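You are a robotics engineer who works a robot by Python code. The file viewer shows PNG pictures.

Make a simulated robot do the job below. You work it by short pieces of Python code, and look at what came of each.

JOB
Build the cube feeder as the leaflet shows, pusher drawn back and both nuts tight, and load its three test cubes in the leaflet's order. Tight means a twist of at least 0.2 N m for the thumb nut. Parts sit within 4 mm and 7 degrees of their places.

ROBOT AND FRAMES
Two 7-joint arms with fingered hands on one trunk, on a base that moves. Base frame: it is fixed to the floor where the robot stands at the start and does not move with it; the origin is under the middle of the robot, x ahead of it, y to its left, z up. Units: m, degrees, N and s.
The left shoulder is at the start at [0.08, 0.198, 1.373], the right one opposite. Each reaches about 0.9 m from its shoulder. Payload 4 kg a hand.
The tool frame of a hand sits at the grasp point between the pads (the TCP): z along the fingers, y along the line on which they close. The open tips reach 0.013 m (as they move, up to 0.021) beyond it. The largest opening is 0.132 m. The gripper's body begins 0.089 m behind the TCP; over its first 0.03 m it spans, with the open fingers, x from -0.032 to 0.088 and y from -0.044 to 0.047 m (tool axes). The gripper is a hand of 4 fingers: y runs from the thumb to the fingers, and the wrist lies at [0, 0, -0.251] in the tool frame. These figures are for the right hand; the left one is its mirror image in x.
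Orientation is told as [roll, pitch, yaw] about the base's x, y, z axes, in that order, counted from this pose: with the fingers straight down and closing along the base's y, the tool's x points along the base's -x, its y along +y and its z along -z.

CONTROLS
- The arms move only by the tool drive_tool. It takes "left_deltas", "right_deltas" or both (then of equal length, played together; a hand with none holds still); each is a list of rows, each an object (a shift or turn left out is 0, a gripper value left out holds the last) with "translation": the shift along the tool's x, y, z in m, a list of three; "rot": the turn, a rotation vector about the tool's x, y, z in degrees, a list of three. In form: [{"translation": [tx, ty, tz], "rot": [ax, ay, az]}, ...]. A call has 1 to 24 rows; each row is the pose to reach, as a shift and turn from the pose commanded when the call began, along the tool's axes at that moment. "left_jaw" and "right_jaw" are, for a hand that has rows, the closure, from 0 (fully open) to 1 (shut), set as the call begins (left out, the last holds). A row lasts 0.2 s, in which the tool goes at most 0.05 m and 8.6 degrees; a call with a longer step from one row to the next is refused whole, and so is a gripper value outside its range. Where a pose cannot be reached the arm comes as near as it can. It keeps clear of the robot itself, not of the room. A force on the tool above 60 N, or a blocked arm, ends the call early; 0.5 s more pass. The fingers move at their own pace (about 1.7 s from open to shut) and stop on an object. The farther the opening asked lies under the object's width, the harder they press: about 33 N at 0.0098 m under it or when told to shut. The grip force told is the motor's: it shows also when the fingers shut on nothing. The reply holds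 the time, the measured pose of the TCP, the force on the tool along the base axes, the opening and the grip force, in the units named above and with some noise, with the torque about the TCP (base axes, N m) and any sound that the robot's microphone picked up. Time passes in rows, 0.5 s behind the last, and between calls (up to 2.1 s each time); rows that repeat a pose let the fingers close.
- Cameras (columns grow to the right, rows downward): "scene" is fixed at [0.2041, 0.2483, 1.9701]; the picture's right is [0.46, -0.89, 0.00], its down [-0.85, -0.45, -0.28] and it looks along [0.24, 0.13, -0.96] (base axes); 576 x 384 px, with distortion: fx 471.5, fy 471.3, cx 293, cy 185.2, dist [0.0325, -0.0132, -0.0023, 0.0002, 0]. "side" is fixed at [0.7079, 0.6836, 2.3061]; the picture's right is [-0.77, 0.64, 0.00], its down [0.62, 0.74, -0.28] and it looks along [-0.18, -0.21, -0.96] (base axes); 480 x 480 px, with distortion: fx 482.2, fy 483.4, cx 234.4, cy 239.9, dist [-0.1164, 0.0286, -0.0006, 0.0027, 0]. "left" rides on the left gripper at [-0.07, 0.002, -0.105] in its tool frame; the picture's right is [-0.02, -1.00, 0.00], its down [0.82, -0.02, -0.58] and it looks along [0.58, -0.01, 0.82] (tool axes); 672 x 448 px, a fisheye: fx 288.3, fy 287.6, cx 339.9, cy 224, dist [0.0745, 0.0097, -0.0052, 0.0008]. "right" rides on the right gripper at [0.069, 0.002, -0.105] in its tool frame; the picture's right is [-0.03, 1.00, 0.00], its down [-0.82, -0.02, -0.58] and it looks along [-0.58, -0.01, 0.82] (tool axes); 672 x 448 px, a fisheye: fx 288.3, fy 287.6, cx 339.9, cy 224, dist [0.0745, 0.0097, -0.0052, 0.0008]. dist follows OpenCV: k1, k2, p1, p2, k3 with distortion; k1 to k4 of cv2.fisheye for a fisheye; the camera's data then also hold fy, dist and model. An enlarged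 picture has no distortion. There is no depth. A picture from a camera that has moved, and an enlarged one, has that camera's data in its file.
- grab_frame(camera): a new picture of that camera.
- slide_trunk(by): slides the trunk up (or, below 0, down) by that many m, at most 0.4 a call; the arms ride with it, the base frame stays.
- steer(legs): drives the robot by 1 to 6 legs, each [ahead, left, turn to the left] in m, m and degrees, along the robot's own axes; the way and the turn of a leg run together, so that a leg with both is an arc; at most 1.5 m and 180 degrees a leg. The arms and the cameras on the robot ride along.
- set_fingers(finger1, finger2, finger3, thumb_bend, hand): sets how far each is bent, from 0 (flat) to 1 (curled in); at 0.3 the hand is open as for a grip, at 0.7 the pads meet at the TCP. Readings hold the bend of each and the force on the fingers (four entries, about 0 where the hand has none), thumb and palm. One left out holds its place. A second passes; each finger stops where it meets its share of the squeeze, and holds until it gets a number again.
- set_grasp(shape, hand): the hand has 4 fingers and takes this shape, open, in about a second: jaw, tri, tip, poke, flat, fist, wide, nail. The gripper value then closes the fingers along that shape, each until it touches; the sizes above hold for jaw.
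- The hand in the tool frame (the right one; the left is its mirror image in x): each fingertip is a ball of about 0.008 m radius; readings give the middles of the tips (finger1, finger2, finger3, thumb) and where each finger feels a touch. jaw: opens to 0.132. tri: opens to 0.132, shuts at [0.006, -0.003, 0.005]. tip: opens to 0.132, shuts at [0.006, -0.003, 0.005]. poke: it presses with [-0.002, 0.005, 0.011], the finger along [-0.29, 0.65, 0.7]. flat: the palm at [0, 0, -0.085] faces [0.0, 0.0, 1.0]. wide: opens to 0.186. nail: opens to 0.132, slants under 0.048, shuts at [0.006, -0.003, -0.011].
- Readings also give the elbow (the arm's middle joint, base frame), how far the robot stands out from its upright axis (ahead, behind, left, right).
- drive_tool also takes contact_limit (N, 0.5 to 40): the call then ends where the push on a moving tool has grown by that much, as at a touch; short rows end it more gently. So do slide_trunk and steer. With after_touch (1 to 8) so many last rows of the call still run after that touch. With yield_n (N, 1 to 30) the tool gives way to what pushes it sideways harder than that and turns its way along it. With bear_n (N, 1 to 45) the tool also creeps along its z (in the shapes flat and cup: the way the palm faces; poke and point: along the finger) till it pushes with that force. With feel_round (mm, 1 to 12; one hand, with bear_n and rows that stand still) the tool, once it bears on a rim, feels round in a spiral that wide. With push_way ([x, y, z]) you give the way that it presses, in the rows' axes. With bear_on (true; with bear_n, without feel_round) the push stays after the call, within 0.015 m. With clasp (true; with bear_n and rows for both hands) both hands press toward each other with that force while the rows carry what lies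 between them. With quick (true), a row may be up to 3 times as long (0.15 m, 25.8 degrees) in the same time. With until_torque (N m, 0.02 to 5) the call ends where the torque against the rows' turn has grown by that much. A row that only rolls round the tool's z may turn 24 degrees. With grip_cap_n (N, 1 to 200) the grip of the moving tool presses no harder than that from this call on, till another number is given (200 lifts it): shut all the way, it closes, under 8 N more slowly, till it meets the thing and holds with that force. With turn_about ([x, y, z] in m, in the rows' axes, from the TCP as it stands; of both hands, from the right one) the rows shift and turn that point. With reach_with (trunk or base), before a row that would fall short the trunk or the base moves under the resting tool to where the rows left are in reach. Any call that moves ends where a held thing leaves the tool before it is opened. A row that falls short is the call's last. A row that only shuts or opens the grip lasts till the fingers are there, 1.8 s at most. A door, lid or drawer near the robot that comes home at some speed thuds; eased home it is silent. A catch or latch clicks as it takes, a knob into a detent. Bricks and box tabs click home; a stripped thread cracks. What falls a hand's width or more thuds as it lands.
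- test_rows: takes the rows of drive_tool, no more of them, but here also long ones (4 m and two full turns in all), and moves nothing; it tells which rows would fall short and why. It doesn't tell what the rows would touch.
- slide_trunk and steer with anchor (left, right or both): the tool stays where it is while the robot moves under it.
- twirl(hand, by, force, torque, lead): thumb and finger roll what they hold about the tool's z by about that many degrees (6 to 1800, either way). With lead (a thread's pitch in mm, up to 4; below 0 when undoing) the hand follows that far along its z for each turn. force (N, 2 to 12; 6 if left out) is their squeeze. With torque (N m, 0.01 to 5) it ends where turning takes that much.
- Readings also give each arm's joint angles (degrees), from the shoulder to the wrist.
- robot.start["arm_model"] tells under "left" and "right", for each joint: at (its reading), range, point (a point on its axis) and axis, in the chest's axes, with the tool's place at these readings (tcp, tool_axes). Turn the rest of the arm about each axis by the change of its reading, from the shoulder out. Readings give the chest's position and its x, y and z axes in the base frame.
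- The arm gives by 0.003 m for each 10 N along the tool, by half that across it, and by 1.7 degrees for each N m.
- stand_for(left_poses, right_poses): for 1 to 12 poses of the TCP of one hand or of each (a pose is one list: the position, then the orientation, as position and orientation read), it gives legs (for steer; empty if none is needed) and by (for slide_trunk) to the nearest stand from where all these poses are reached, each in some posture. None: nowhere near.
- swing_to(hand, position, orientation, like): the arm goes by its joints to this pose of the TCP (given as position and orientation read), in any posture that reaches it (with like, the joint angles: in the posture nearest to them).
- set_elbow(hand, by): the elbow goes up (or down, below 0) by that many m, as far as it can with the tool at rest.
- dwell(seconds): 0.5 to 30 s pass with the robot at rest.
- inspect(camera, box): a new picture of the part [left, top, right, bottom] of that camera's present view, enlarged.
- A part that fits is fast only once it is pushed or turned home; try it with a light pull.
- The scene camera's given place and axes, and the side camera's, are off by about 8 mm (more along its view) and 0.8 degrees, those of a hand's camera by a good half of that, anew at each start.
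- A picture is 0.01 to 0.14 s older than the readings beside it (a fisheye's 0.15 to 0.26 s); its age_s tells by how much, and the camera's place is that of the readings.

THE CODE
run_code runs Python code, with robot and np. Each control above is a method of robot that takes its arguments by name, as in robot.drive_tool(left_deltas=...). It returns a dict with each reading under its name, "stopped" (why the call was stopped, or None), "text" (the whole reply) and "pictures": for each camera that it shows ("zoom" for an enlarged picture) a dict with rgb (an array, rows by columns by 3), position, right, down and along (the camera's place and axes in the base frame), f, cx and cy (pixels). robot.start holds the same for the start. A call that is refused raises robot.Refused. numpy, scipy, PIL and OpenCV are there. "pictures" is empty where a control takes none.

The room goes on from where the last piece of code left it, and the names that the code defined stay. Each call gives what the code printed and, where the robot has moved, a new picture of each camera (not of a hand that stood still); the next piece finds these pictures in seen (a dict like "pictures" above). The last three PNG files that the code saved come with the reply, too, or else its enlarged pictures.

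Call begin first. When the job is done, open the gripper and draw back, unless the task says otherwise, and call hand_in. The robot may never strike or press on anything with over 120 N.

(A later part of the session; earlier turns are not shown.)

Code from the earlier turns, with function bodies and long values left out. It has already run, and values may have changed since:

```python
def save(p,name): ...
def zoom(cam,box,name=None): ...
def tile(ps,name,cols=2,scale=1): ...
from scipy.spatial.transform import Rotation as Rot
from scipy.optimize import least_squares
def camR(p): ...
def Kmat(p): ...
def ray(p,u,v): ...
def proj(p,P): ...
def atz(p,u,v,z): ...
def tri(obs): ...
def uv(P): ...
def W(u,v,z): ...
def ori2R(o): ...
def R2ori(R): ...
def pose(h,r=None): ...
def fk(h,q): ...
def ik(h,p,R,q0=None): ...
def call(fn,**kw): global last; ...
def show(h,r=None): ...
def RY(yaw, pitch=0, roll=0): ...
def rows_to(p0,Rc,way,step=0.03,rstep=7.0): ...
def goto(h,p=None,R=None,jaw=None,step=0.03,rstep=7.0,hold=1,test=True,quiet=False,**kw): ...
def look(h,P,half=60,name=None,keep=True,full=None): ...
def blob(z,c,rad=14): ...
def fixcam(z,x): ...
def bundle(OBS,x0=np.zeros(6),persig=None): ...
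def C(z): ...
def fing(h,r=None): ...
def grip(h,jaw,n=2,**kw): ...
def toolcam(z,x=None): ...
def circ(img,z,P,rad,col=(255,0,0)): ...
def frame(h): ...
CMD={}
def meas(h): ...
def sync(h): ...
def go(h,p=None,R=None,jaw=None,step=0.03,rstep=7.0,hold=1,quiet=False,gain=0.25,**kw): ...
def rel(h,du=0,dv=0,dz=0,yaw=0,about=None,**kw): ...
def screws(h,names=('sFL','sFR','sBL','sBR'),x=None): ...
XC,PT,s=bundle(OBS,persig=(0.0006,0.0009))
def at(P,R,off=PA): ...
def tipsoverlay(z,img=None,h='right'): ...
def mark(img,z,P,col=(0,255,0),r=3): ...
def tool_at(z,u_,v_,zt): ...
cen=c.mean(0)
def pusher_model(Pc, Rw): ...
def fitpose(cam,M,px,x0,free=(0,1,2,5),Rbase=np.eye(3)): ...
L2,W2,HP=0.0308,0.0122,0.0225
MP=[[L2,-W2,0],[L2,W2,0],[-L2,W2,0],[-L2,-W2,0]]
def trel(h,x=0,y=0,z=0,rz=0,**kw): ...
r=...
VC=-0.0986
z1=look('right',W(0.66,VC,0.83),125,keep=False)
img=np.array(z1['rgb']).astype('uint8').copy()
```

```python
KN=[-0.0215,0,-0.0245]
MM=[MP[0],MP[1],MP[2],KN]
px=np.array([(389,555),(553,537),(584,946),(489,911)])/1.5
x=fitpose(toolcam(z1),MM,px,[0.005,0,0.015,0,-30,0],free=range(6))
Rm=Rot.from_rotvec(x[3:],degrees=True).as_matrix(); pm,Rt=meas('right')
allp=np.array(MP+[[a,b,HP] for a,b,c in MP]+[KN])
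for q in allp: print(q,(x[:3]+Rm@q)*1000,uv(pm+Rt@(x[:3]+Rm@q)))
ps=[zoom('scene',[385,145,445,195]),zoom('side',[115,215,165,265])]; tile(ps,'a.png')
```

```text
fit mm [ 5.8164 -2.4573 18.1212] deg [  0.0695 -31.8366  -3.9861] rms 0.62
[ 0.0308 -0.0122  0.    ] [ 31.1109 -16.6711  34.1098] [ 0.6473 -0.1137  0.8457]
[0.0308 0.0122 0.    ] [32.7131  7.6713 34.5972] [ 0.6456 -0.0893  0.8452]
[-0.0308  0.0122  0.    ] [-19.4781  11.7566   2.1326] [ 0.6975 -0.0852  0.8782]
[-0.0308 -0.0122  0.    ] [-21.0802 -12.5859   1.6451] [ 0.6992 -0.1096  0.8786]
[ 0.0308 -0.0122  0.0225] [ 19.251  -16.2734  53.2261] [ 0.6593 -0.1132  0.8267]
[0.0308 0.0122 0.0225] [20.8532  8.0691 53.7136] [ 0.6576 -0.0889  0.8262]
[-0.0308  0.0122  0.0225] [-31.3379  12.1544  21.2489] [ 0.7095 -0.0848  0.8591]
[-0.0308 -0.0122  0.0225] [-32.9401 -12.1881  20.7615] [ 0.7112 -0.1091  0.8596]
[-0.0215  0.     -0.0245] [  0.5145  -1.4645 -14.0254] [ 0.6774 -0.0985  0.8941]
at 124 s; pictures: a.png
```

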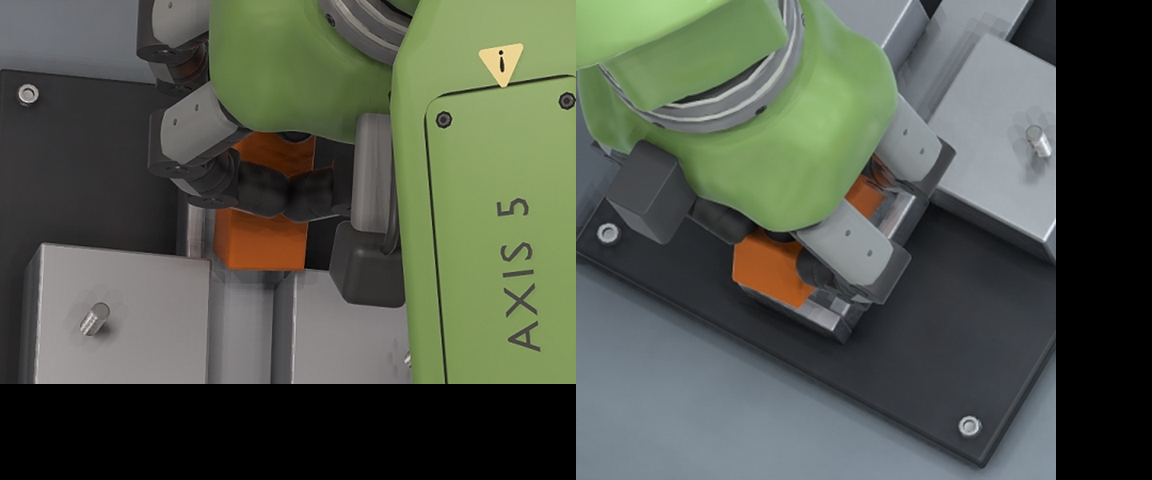

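```python
class Stop(Exception): pass
def chk(r):
    if r['stopped']: raise Stop(r['stopped'])
    return r
PB=[-0.018,0,0.003]
r=rel('right',du=-0.002,dv=-0.0003,dz=0.007,yaw=-4.0,about=PB,step=0.004,hold=0); fing('right')
z1=look('right',W(0.66,VC,0.83),110,keep=False); img=np.array(z1['rgb']).astype('uint8').copy()
mark(img,C(z1),list(PT.values()),r=2); tile([img],'a.png',1,1.5); print(uv(CMD['right'][0]))
```

```text
right uvz [ 0.6757 -0.0979  0.884 ] ori [-0.2, -0.6, 17.7] F [3.9, 0.3, 2.5] M [-0.05, -0.11, 0.04] w 0.0206 g 19.9 stop None
  shape tip w 0.0206 g 19.9 bend [0.74, 0.66, 0.66, 0.66] ff [0.0, 15.9, 17.0, 0.0, 0.0, 0.0] tips [[0.0185, 0.0038, -0.0023], [-0.018, 0.0166, 0.0028], [-0.0177, -0.0159, 0.0037], [0.0184, -0.0082, -0.0001]]
[ 0.6738 -0.0972  0.8833]
at 127 s; pictures: scene, right, side, a.png
```

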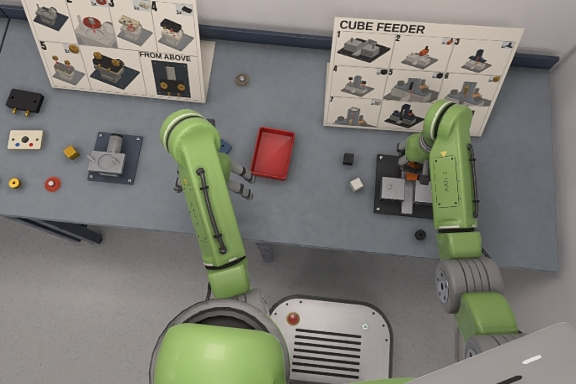

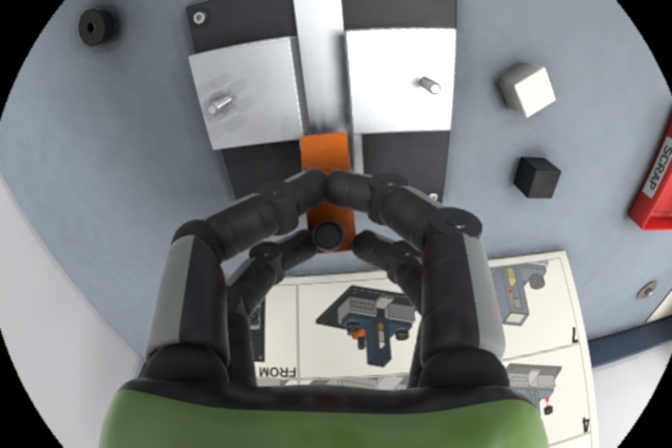

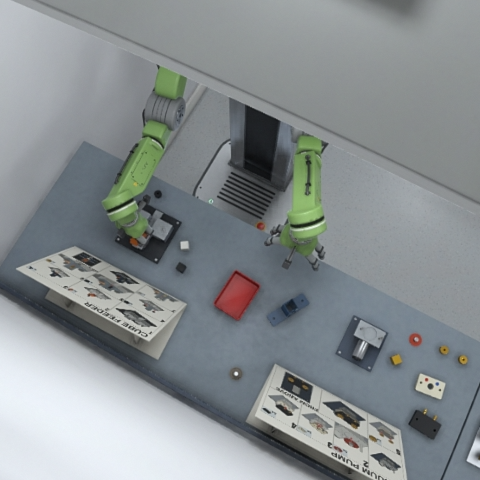

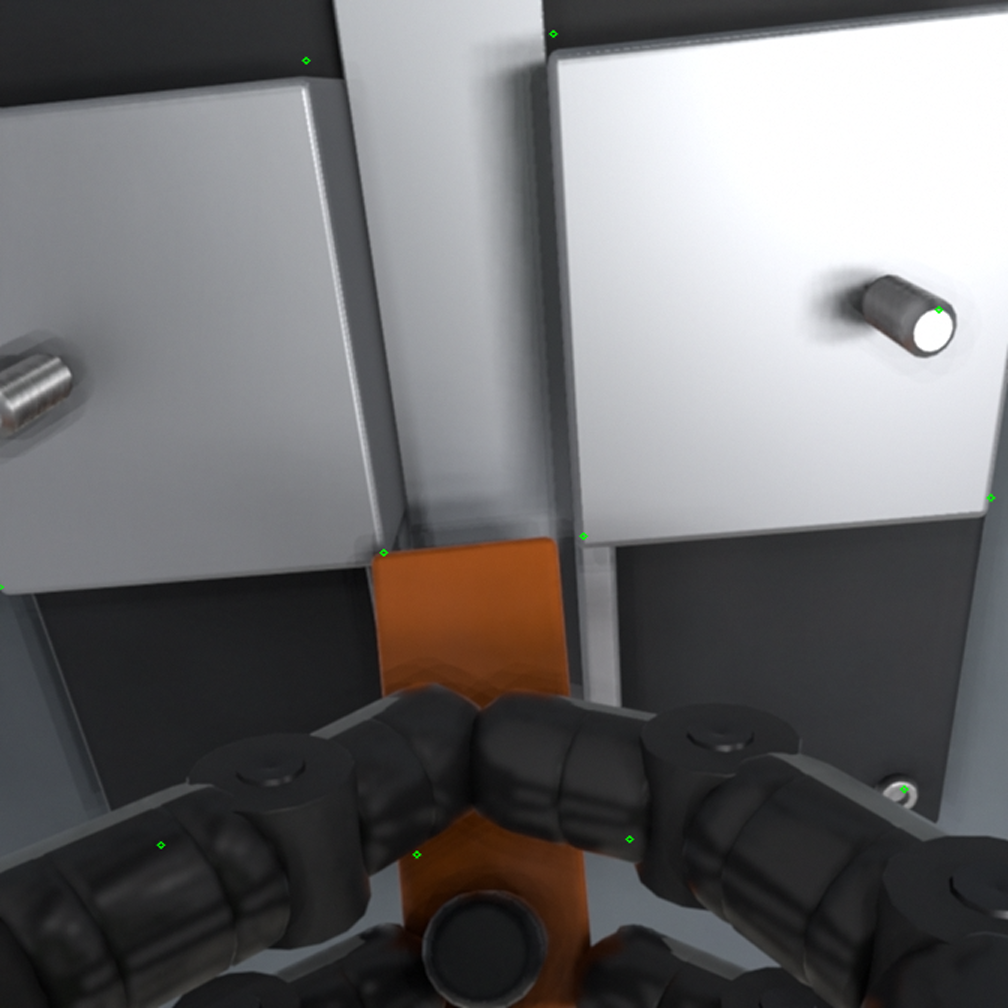

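```python
def refine(z,obs,sc=1.0,sig=(0.003,0.002)):
    zc=C(z); ks=list(obs); P=np.array([PT[k] for k in ks]); px=np.array([obs[k] for k in ks],float)/sc
    def f(x): return np.r_[(np.atleast_2d(proj(fixcam(zc,x),P))-px).ravel(),x[:3]/sig[0],x[3:]/sig[1]]
    s=least_squares(f,np.zeros(6),x_scale=0.001); zr=fixcam(zc,s.x)
    tc=toolcam(z); Rt=camR(zr)@camR(tc).T; pt=zr['position']-Rt@tc['position']
    print('refine',s.x[:3]*1000,np.degrees(s.x[3:]),'rms',np.sqrt(np.mean(s.fun**2)).round(2),'tool',uv(pt),R2ori(Rt)-[0,0,21.5])
    return zr,pt,Rt
zr,pt,Rt=refine(z1,{'LbFI':(553,56),'RbFI':(306,82),'LbBI':(582,545),'LbBO':(987,515),'stL':(932,331),'sBL':(899,795)},1.5)
x=fitpose(toolcam(z1),[MP[0],MP[1],KN,MP[2]],np.array([(371,555),(557,537),(485,952),(591,1003)])/1.5,[0.005,0,0.015,0,-30,0],free=range(6))
Rm=Rot.from_rotvec(x[3:],degrees=True).as_matrix()
for q in allp: print(q,(x[:3]+Rm@q)*1000,uv(pt+Rt@(x[:3]+Rm@q)))
```

```text
refine [ 0.0837 -1.5796 -1.5209] [-0.0839  0.0309 -0.0766] rms 1.02 tool [ 0.6741 -0.0975  0.8842] [-0.0364 -0.6997 -3.8891]
fit mm [ 3.8938 -2.9266 21.7894] deg [  1.0686 -34.1482  -3.3934] rms 0.59
[ 0.0308 -0.0122  0.    ] [ 28.7185 -16.9869  38.6275] [ 0.6447 -0.1126  0.8453]
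[0.0308 0.0122 0.    ] [29.9471  7.3675 39.4738] [ 0.6452 -0.0882  0.8444]
[-0.0308  0.0122  0.    ] [-20.9309  11.1336   4.9512] [ 0.6957 -0.0879  0.8795]
[-0.0308 -0.0122  0.    ] [-22.1595 -13.2208   4.105 ] [ 0.6953 -0.1122  0.8804]
[ 0.0308 -0.0122  0.0225] [ 16.0847 -16.9965  57.2457] [ 0.6575 -0.1135  0.8268]
[0.0308 0.0122 0.0225] [17.3133  7.3579 58.0919] [ 0.658  -0.0891  0.8259]
[-0.0308  0.0122  0.0225] [-33.5647  11.124   23.5694] [ 0.7086 -0.0887  0.8611]
[-0.0308 -0.0122  0.0225] [-34.7933 -13.2304  22.7232] [ 0.7081 -0.1131  0.862 ]
[-0.0215  0.     -0.0245] [ -0.1071  -1.6017 -10.533 ] [ 0.6739 -0.0991  0.8948]
at 127 s; pictures: none, as the robot has not moved
```

```python
r=chk(rel('right',du=0.004,dv=0.0021,step=0.005,hold=0))
r=rel('right',du=-0.022,dz=-0.006,step=0.005,hold=0,contact_limit=2); fing('right')
z1=look('right',W(0.64,VC,0.83),120,keep=False); img=np.array(z1['rgb']).astype('uint8').copy()
mark(img,C(z1),list(PT.values()),r=2); tile([img],'a.png',1,1.5); print(uv(CMD['right'][0]))
```

```text
right uvz [ 0.6788 -0.0973  0.8828] ori [-0.1, -0.1, 17.4] F [-0.6, -0.5, -1.4] M [0.01, -0.02, 0.01] w 0.0203 g 20.5 stop None
right uvz [ 0.678  -0.0962  0.8819] ori [0.0, -0.1, 17.4] F [0.7, -0.2, -0.9] M [-0.03, -0.02, -0.02] w 0.0203 g 19.7 stop stopped in row 2 (right hand): the force on the tool changed by as much as was asked; the commanded pose now lies on the row's line, as far along as the tool got
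  shape tip w 0.0203 g 19.7 bend [0.74, 0.66, 0.66, 0.66] ff [0.0, 15.6, 15.9, 0.1, 0.0, 0.0] tips [[0.0185, 0.0038, -0.0023], [-0.0172, 0.0157, 0.0023], [-0.0177, -0.0159, 0.0037], [0.0184, -0.0082, -0.0001]]
[ 0.6774 -0.096   0.8819]
at 131 s; pictures: scene, side, a.png
```

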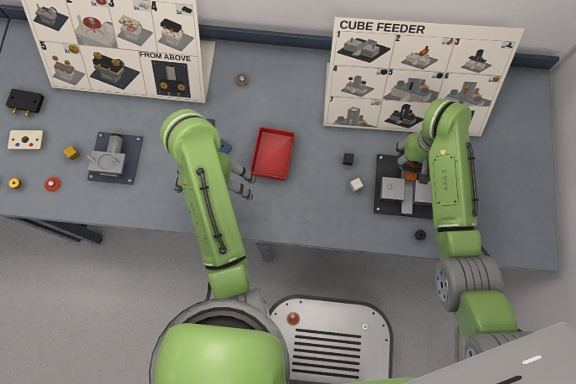

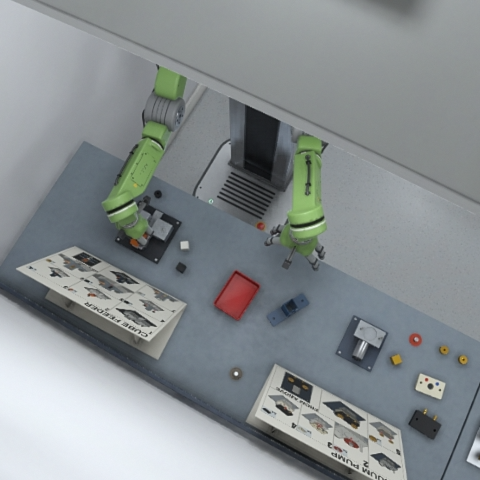

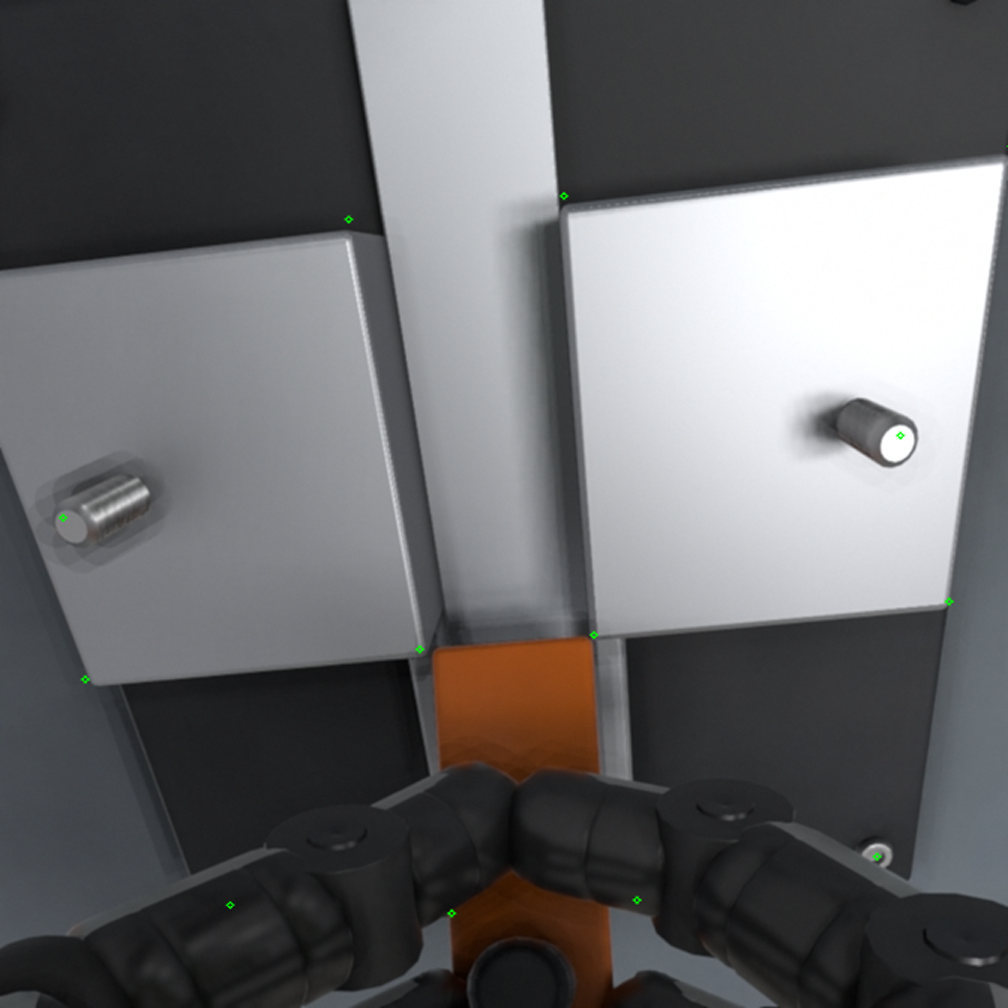

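```python
r=chk(rel('right',du=0.0,dv=-0.0008,dz=0.001,yaw=1.0,about=PB,step=0.005,hold=0))
r=rel('right',du=-0.022,dz=-0.005,step=0.005,hold=0,contact_limit=3.5); fing('right')
z1=look('right',W(0.65,VC,0.83),120,keep=False); img=np.array(z1['rgb']).astype('uint8').copy()
mark(img,C(z1),list(PT.values()),r=2); tile([img],'a.png',1,1.5); print(uv(CMD['right'][0]))
```

```text
right uvz [ 0.678  -0.0967  0.8833] ori [0.0, -0.1, 18.5] F [0.7, 0.3, -0.3] M [0.0, -0.02, -0.01] w 0.0203 g 19.8 stop None
right uvz [ 0.6539 -0.0994  0.8777] ori [0.1, -0.2, 18.5] F [-0.4, 0.8, 0.6] M [0.02, 0.03, 0.03] w 0.0203 g 20.0 stop None
  shape tip w 0.0203 g 20.0 bend [0.74, 0.66, 0.66, 0.66] ff [0.0, 15.7, 15.5, 0.0, 0.1, 0.0] tips [[0.0185, 0.0038, -0.0023], [-0.0172, 0.0157, 0.0023], [-0.0177, -0.0159, 0.0037], [0.0184, -0.0082, -0.0001]]
[ 0.6554 -0.0971  0.8779]
at 135 s; pictures: scene, right, side, a.png
```

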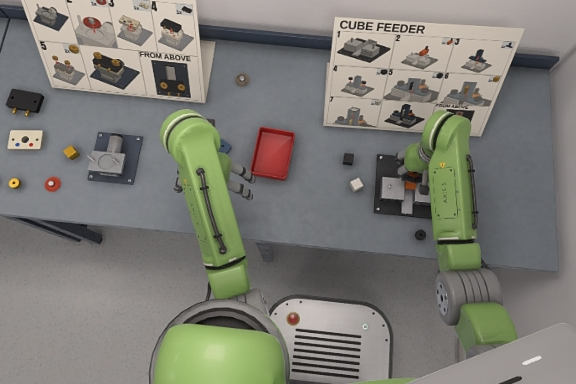

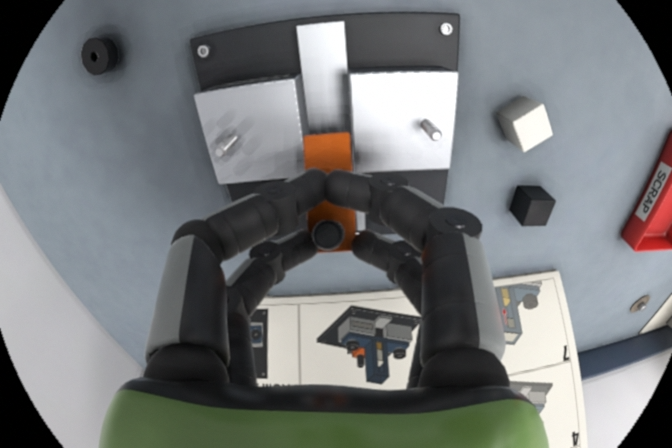

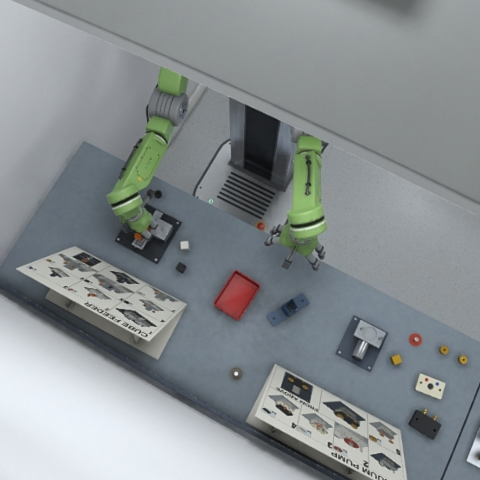

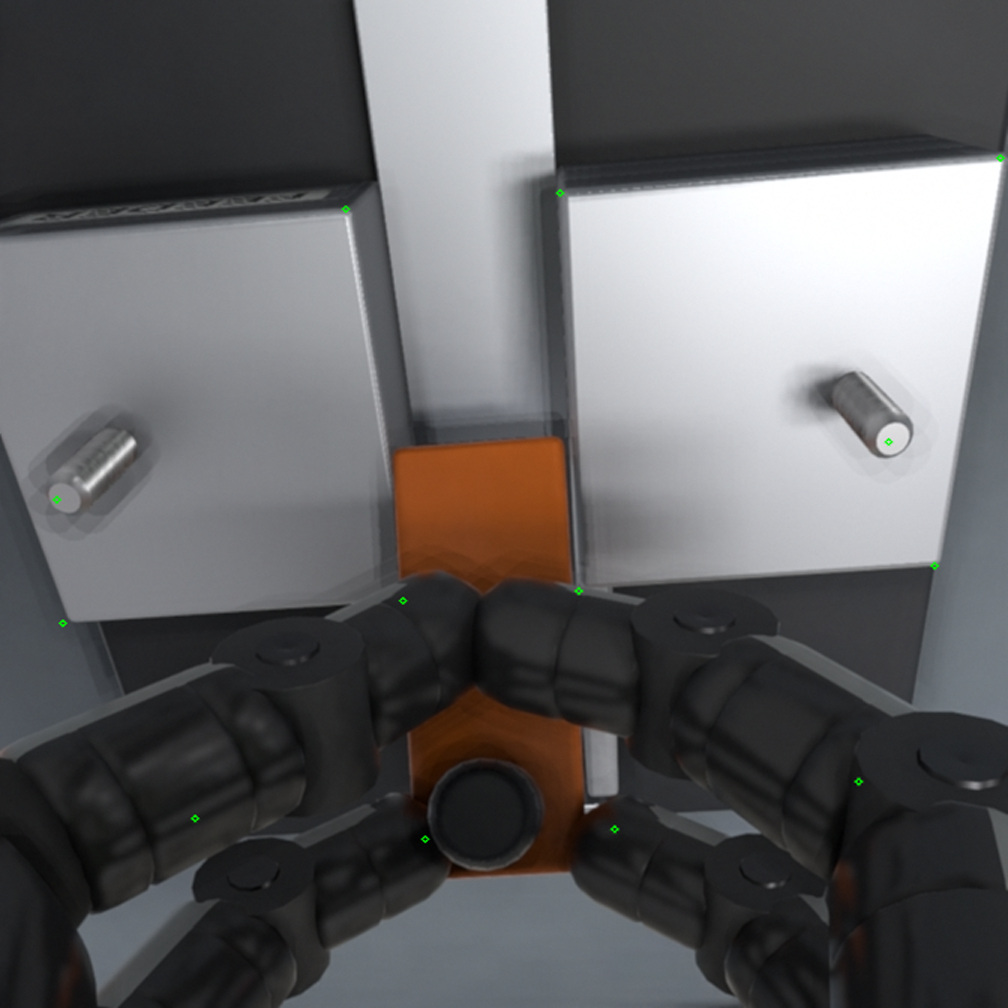

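```python
def path(h,way,step=0.004,rstep=4,hold=0,jaw=None,**kw):
    p0,Rc=CMD[h]; rows=rows_to(p0,Rc,way,step,rstep); rows+= [rows[-1]]*hold
    t=robot.test_rows(**{h+'_deltas':rows})['text']
    if not t.startswith('every'): raise Stop(t)
    a={h+'_deltas':rows}
    if jaw is not None: a[h+'_jaw']=jaw
    r=call('drive_tool',**a,**kw)
    if r['stopped']: sync(h)
    else: CMD[h]=way[-1]
    show(h); return r
p,R=CMD['right']; piv=uv(p+R@np.array(PB)); print(piv)
v0=piv[1]
way=[]
for (u_,z_,pit,yw) in [(0.6735,0.869,0,-3),(0.681,0.860,4,-2.5),(0.686,0.851,8,-2),(0.689,0.843,12,-2),(0.690,0.838,12,-2)]:
    Rr=RY(yw,pit); way.append((at(W(u_,v0,z_),Rr,np.array(PB)),Rr))
r=path('right',way,contact_limit=4); fing('right')
z1=look('right',W(0.66,VC,0.83),120,keep=False); img=np.array(z1['rgb']).astype('uint8').copy()
mark(img,C(z1),list(PT.values()),r=2); tile([img],'a.png',1,1.5); print(uv(CMD['right'][0]))
```

```text
[ 0.6734 -0.0981  0.875 ]
right uvz [ 0.6729 -0.0985  0.8457] ori [-0.3, 12.0, 19.5] F [0.0, 0.7, 0.8] M [-0.02, 0.06, 0.01] w 0.0203 g 19.8 stop None
  shape tip w 0.0203 g 19.8 bend [0.74, 0.66, 0.66, 0.66] ff [0.0, 15.6, 15.5, 0.0, 0.0, 0.0] tips [[0.0185, 0.0038, -0.0023], [-0.0172, 0.0157, 0.0023], [-0.0177, -0.0159, 0.0037], [0.0184, -0.0082, -0.0001]]
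[ 0.673  -0.0975  0.8447]
at 140 s; pictures: scene, right, side, a.png
```

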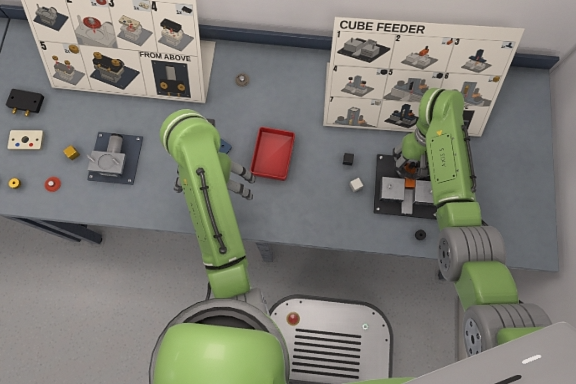

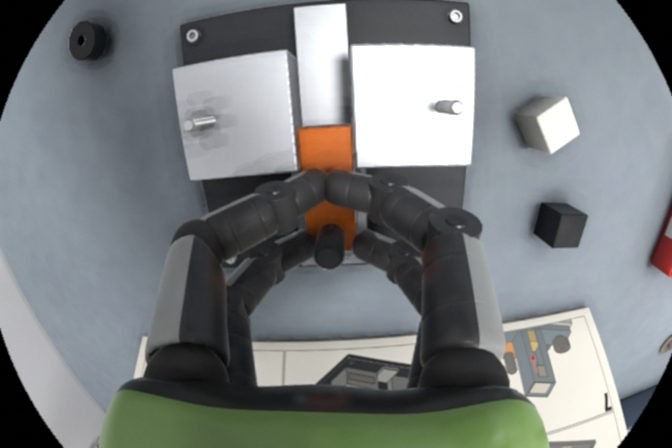

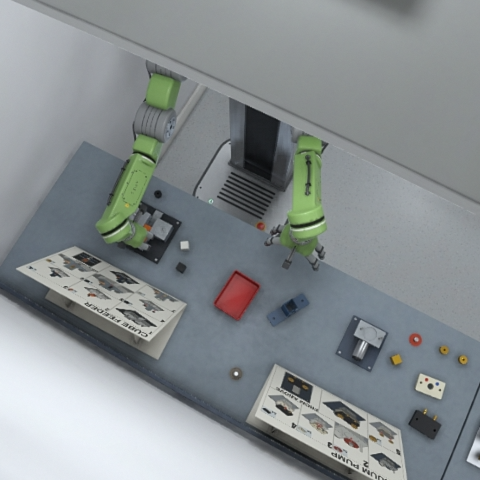

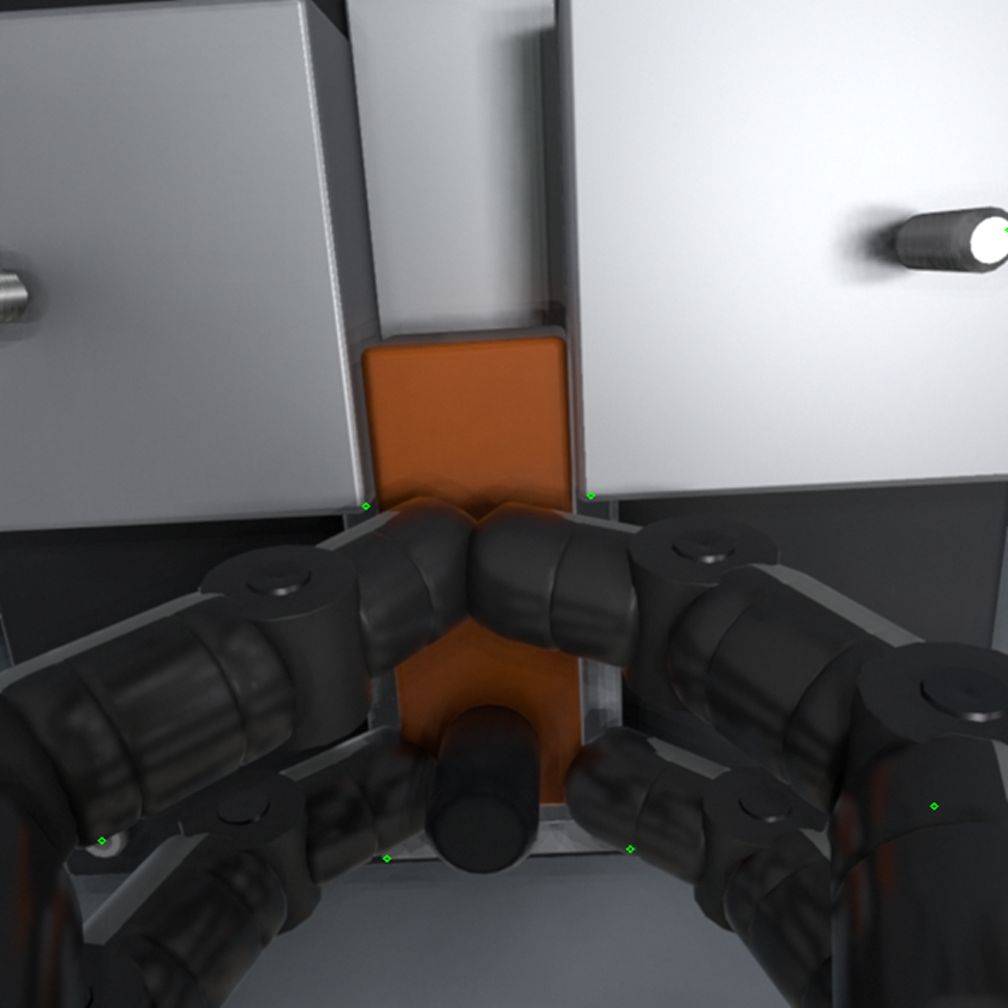

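```python
r=rel('right',dz=-0.002,step=0.001,hold=0,contact_limit=3)
grip('right',0.68,n=3); sync('right')
chk(rel('right',dz=0.05,step=0.015,quiet=True))
chk(go('right',W(0.68,VC,0.90),RY(0,12),jaw=0.3,hold=4))
z1=look('right',W(0.665,VC,0.83),95,keep=False); img=np.array(z1['rgb']).astype('uint8').copy()
mark(img,C(z1),list(PT.values()),r=2); tile([img],'a.png',1,1.5)
```

```text
right uvz [ 0.6737 -0.0961  0.8448] ori [-0.3, 11.9, 19.5] F [-0.1, 1.0, 0.4] M [-0.03, 0.03, 0.01] w 0.0203 g 20.2 stop stopped in row 3 (right hand): the force on the tool changed by as much as was asked; the commanded pose now lies on the row's line, as far along as the tool got
  shape tip w 0.0427 g 0.0 bend [0.57, 0.57, 0.57, 0.57] ff [0.0, 0.0, 0.0, 0.0, 9.8, 0.0] tips [[0.0178, 0.0293, 0.0046], [-0.0173, 0.0288, 0.0047], [-0.0188, -0.0293, 0.0052], [0.0187, -0.0323, 0.0059]]
  OFF by [-2.0574 -2.1508 -4.7566] [0.3793 0.3583 0.1065]
right uvz [ 0.6784 -0.1014  0.8944] ori [0.5, 12.3, 21.7] F [0.5, 0.4, 0.1] M [-0.01, 0.01, 0.01] w 0.089 g 0.1 stop None
at 147 s; pictures: scene, right, side, a.png
```

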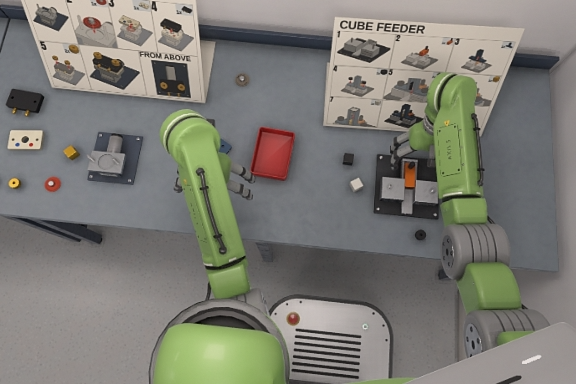

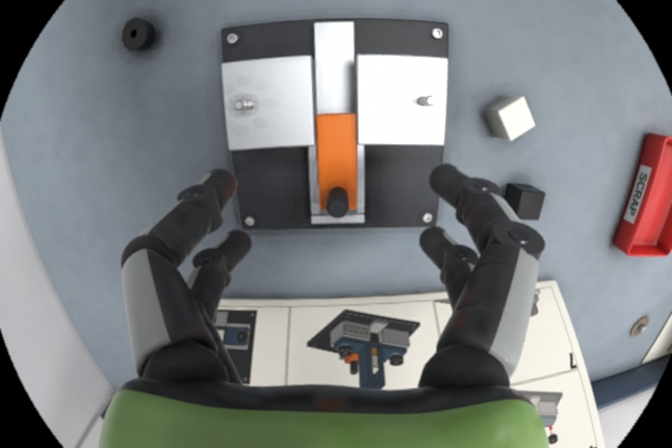

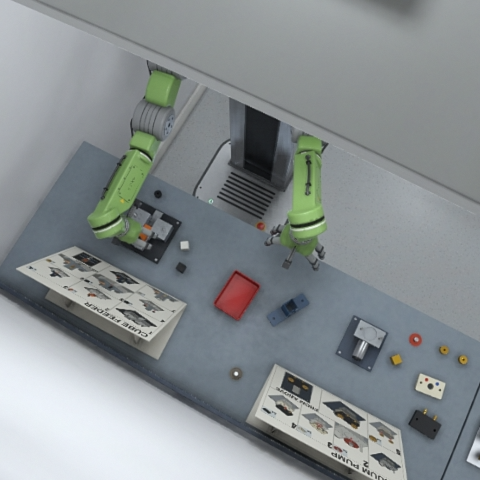

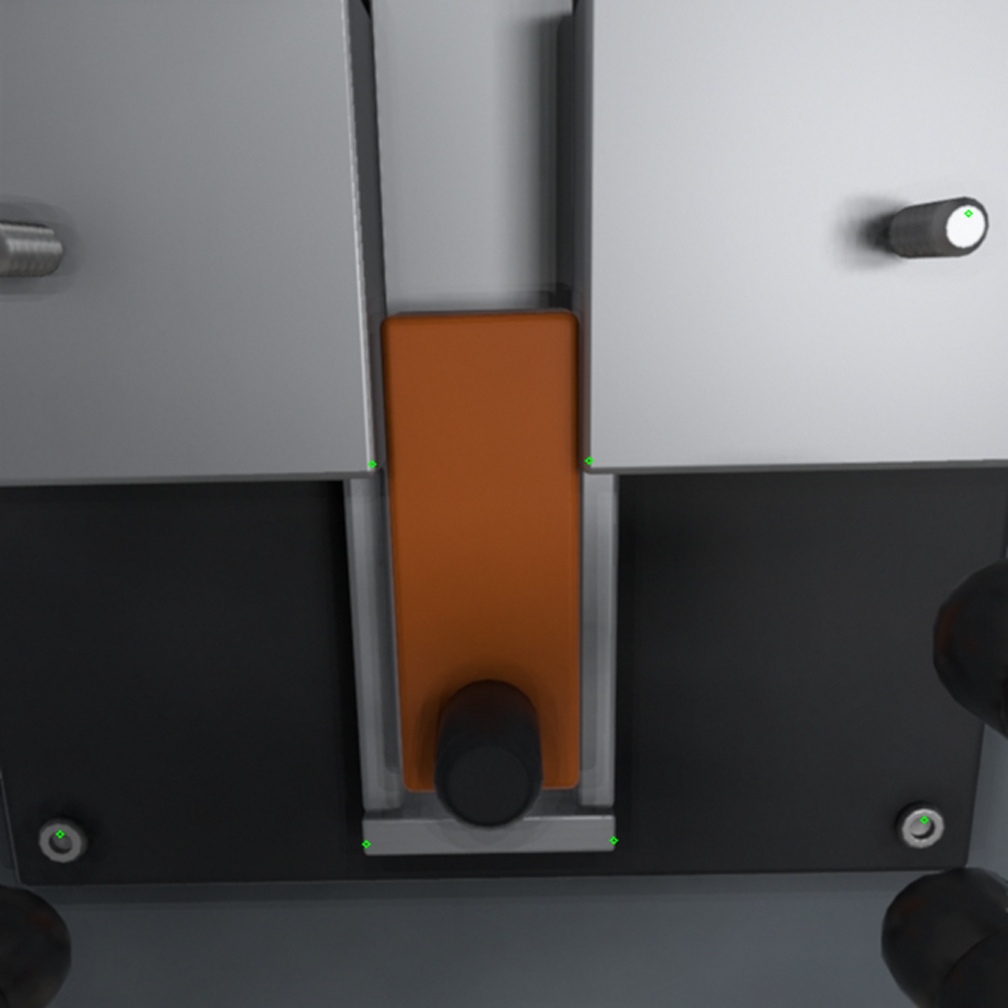

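```python
zr,pt,Rt=refine(z1,{'LbBI':(590,467),'RbBI':(368,472),'stL':(965,228),'sBL':(921,825),'sBR':(62,841),'wR':(365,854),'wL':(614,850)},1.5)
for n,q,zz in [('front',(381,316),0.8362),('front',(579,312),0.8362),('rear',(404,792),0.8362),('rear',(580,788),0.8362),('wall in',(364,819),0.8277),('wall in',(614,815),0.8277),('knob',(488,779),0.8607)]:
    print(n,uv(atz(zr,q[0]/1.5,q[1]/1.5,zz)))
sync('right')
PB=np.array([-0.018,0,0.005])
Rr=RY(0,12)
chk(go('right',at(W(0.662,VC,0.885),Rr,PB),Rr,jaw=0.99,hold=4,grip_cap_n=5)); fing('right')
chk(go('right',at(W(0.662,VC,0.8485),Rr,PB),Rr,step=0.005,hold=1,contact_limit=4)); fing('right')
z1=look('right',W(0.68,VC,0.84),95,'a.png',keep=False)
```

```text
refine [ 0.0794 -1.194  -0.4609] [ 0.003  -0.0074  0.0299] rms 1.15 tool [ 0.6764 -0.1     0.8961] [ 0.4962 12.0898  0.1914]
front [ 0.6299 -0.1103  0.8362]
front [ 0.6299 -0.0858  0.8362]
rear [ 0.6927 -0.1104  0.8362]
rear [ 0.6926 -0.0855  0.8362]
wall in [ 0.7001 -0.1173  0.8277]
wall in [ 0.7002 -0.0799  0.8277]
knob [ 0.6821 -0.0981  0.8607]
right uvz [ 0.6462 -0.0993  0.8933] ori [0.1, 11.7, 21.6] F [-1.1, -0.1, 0.5] M [0.01, 0.0, 0.01] w 0.0562 g 0.0 stop None
  shape tip w 0.0562 g 0.0 bend [0.54, 0.52, 0.54, 0.52] ff [0.1, 0.0, 0.1, 0.0, 0.0, 0.1] tips [[0.018, 0.0355, 0.0053], [-0.0176, 0.0368, 0.0069], [-0.0177, -0.035, 0.0058], [0.0184, -0.0371, 0.0053]]
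right uvz [ 0.6435 -0.0984  0.8579] ori [0.1, 11.7, 21.6] F [-0.3, 0.8, 0.6] M [0.01, -0.02, -0.02] w 0.0 g 5.1 stop None
  shape tip w 0.0 g 5.1 bend [0.71, 0.71, 0.71, 0.7] ff [0.0, 0.0, 0.1, 0.0, 0.0, 0.0] tips [[0.0184, 0.0055, 0.0048], [-0.0178, 0.0045, 0.0058], [-0.0176, -0.0064, 0.0045], [0.0181, -0.0076, 0.0045]]
at 151 s; pictures: scene, right, side, a.png
```

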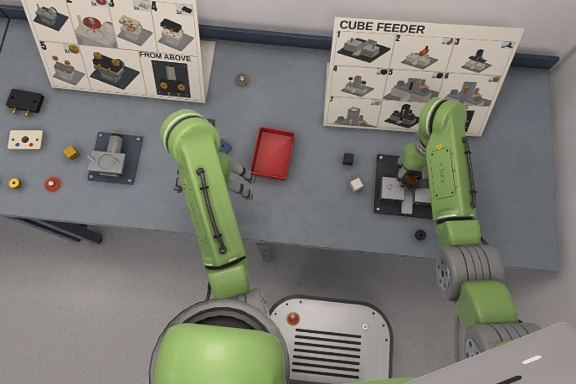

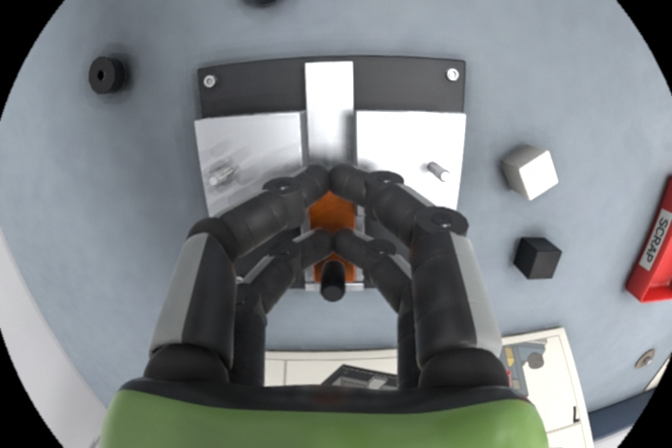

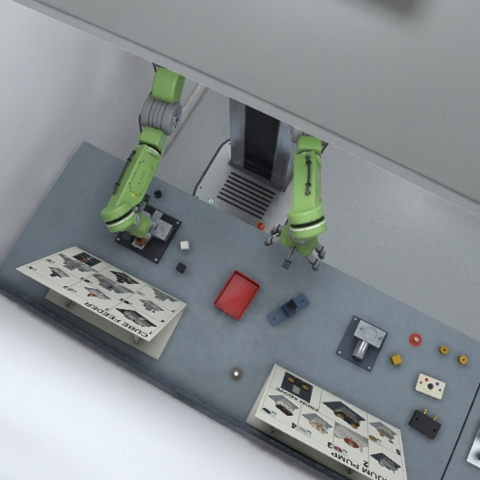

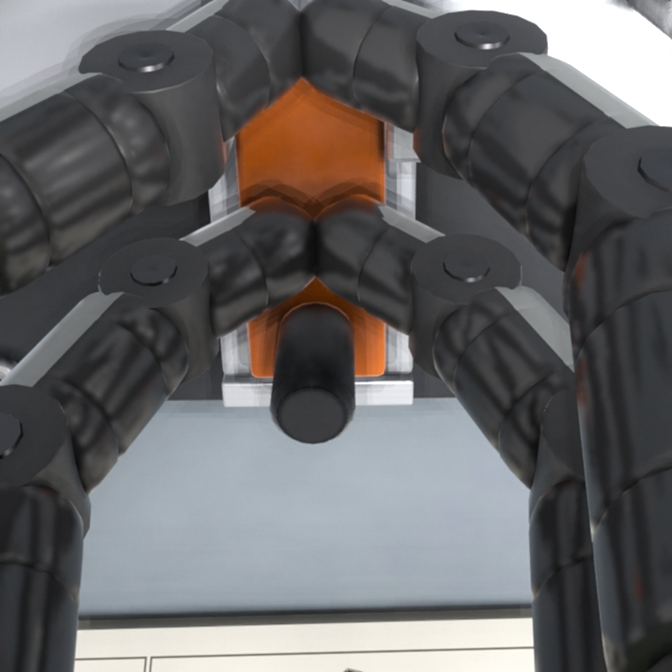

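```python
r=rel('right',du=0.0145,step=0.003,hold=2,contact_limit=3)
rel('right',du=-0.008,step=0.004,quiet=True); rel('right',dz=0.04,step=0.015,quiet=True)
chk(go('right',W(0.68,VC,0.90),RY(0,12),jaw=0.3,hold=4,grip_cap_n=200))
z1=look('right',W(0.665,VC,0.83),95,keep=False); img=np.array(z1['rgb']).astype('uint8').copy()
tile([img],'a.png',1,1.5)
```

```text
right uvz [ 0.6591 -0.0978  0.8569] ori [0.1, 11.7, 21.6] F [-0.4, -0.2, -0.5] M [-0.03, 0.0, 0.01] w 0.0 g 4.9 stop None
right uvz [ 0.6807 -0.098   0.8995] ori [-0.1, 11.9, 21.1] F [-0.3, -1.0, 0.1] M [0.02, 0.02, -0.01] w 0.0903 g 0.2 stop None
at 156 s; pictures: scene, right, side, a.png
```

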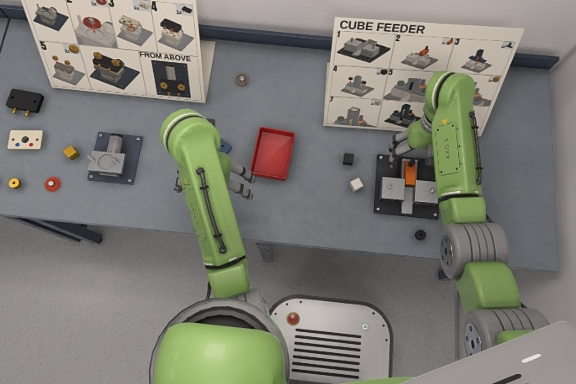

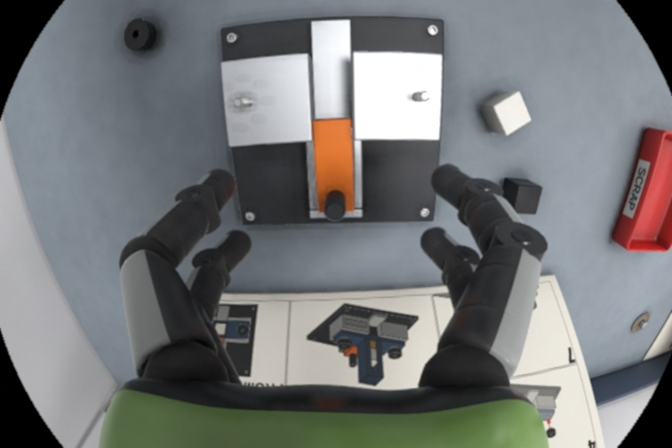

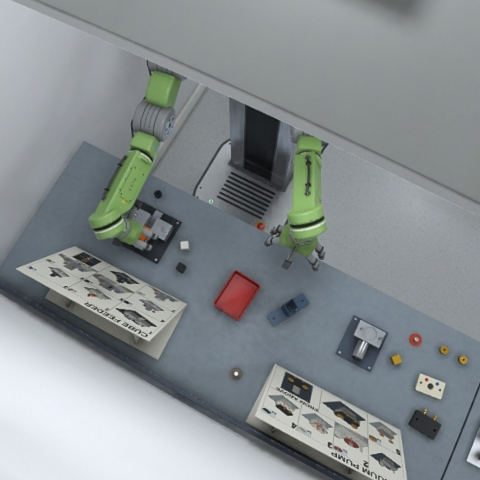

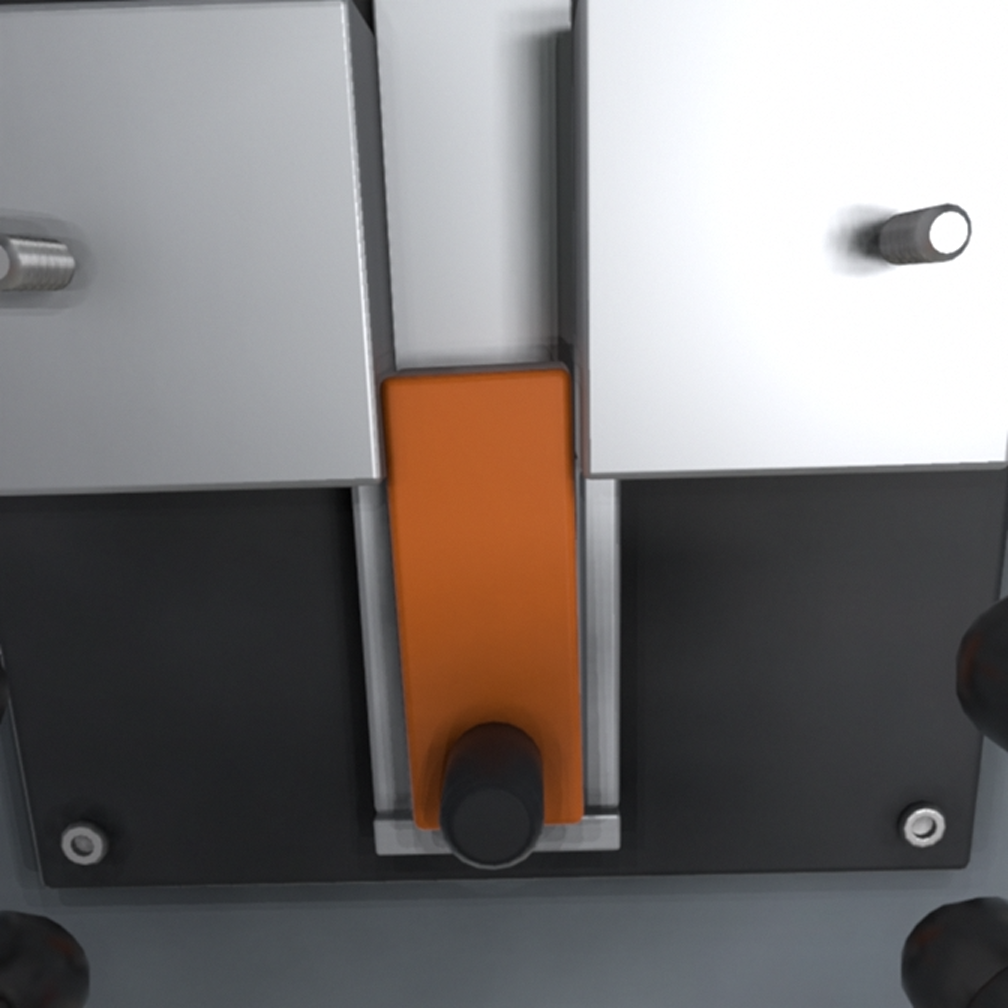

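```python
zr,pt,Rt=refine(z1,{'LbBI':(590,473),'RbBI':(378,478),'stL':(949,232),'sBL':(923,825),'sBR':(85,843),'wR':(377,854),'wL':(620,849)},1.5)
for n,q,zz in [('front',(382,378),0.8362),('front',(570,369),0.8362),('rear',(415,829),0.8362),('rear',(584,823),0.8362),('wall in',(375,820),0.8277),('wall in',(620,815),0.8277)]:
    print(n,uv(atz(zr,q[0]/1.5,q[1]/1.5,zz)))
chk(go('right',W(0.66,-0.16,0.96),RY(0,-15),jaw=0.0,hold=3))
g=frame('right'); save(g,'c.png')
l1=look('right',W(0.80,-0.21,0.84),55,keep=False); l2=look('right',W(0.80,-0.075,0.84),55,keep=False)
def flip(z): return np.asarray(z['rgb'])[::-1,::-1]
tile([flip(l1),flip(l2)],'a.png')
l1=look('right',W(0.85,-0.21,0.92),55,keep=False); l2=look('right',W(0.85,-0.075,0.92),55,keep=False)
tile([flip(l1),flip(l2)],'b.png')
```

```text
refine [ 0.0257 -0.5912 -1.8405] [ 0.0211  0.0225 -0.0446] rms 0.96 tool [ 0.6785 -0.098   0.9014] [-0.0485 11.9065 -0.3771]
front [ 0.6361 -0.1113  0.8362]
front [ 0.6357 -0.087   0.8362]
rear [ 0.6986 -0.1106  0.8362]
rear [ 0.6982 -0.0857  0.8362]
wall in [ 0.7002 -0.1176  0.8277]
wall in [ 0.7003 -0.0799  0.8277]
right uvz [ 0.6596 -0.1607  0.9583] ori [0.1, -15.1, 21.4] F [-0.3, -0.1, -0.1] M [0.01, -0.03, -0.01] w 0.1307 g 0.2 stop None
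at 158 s; pictures: scene, right, side, c.png, a.png, b.png
```

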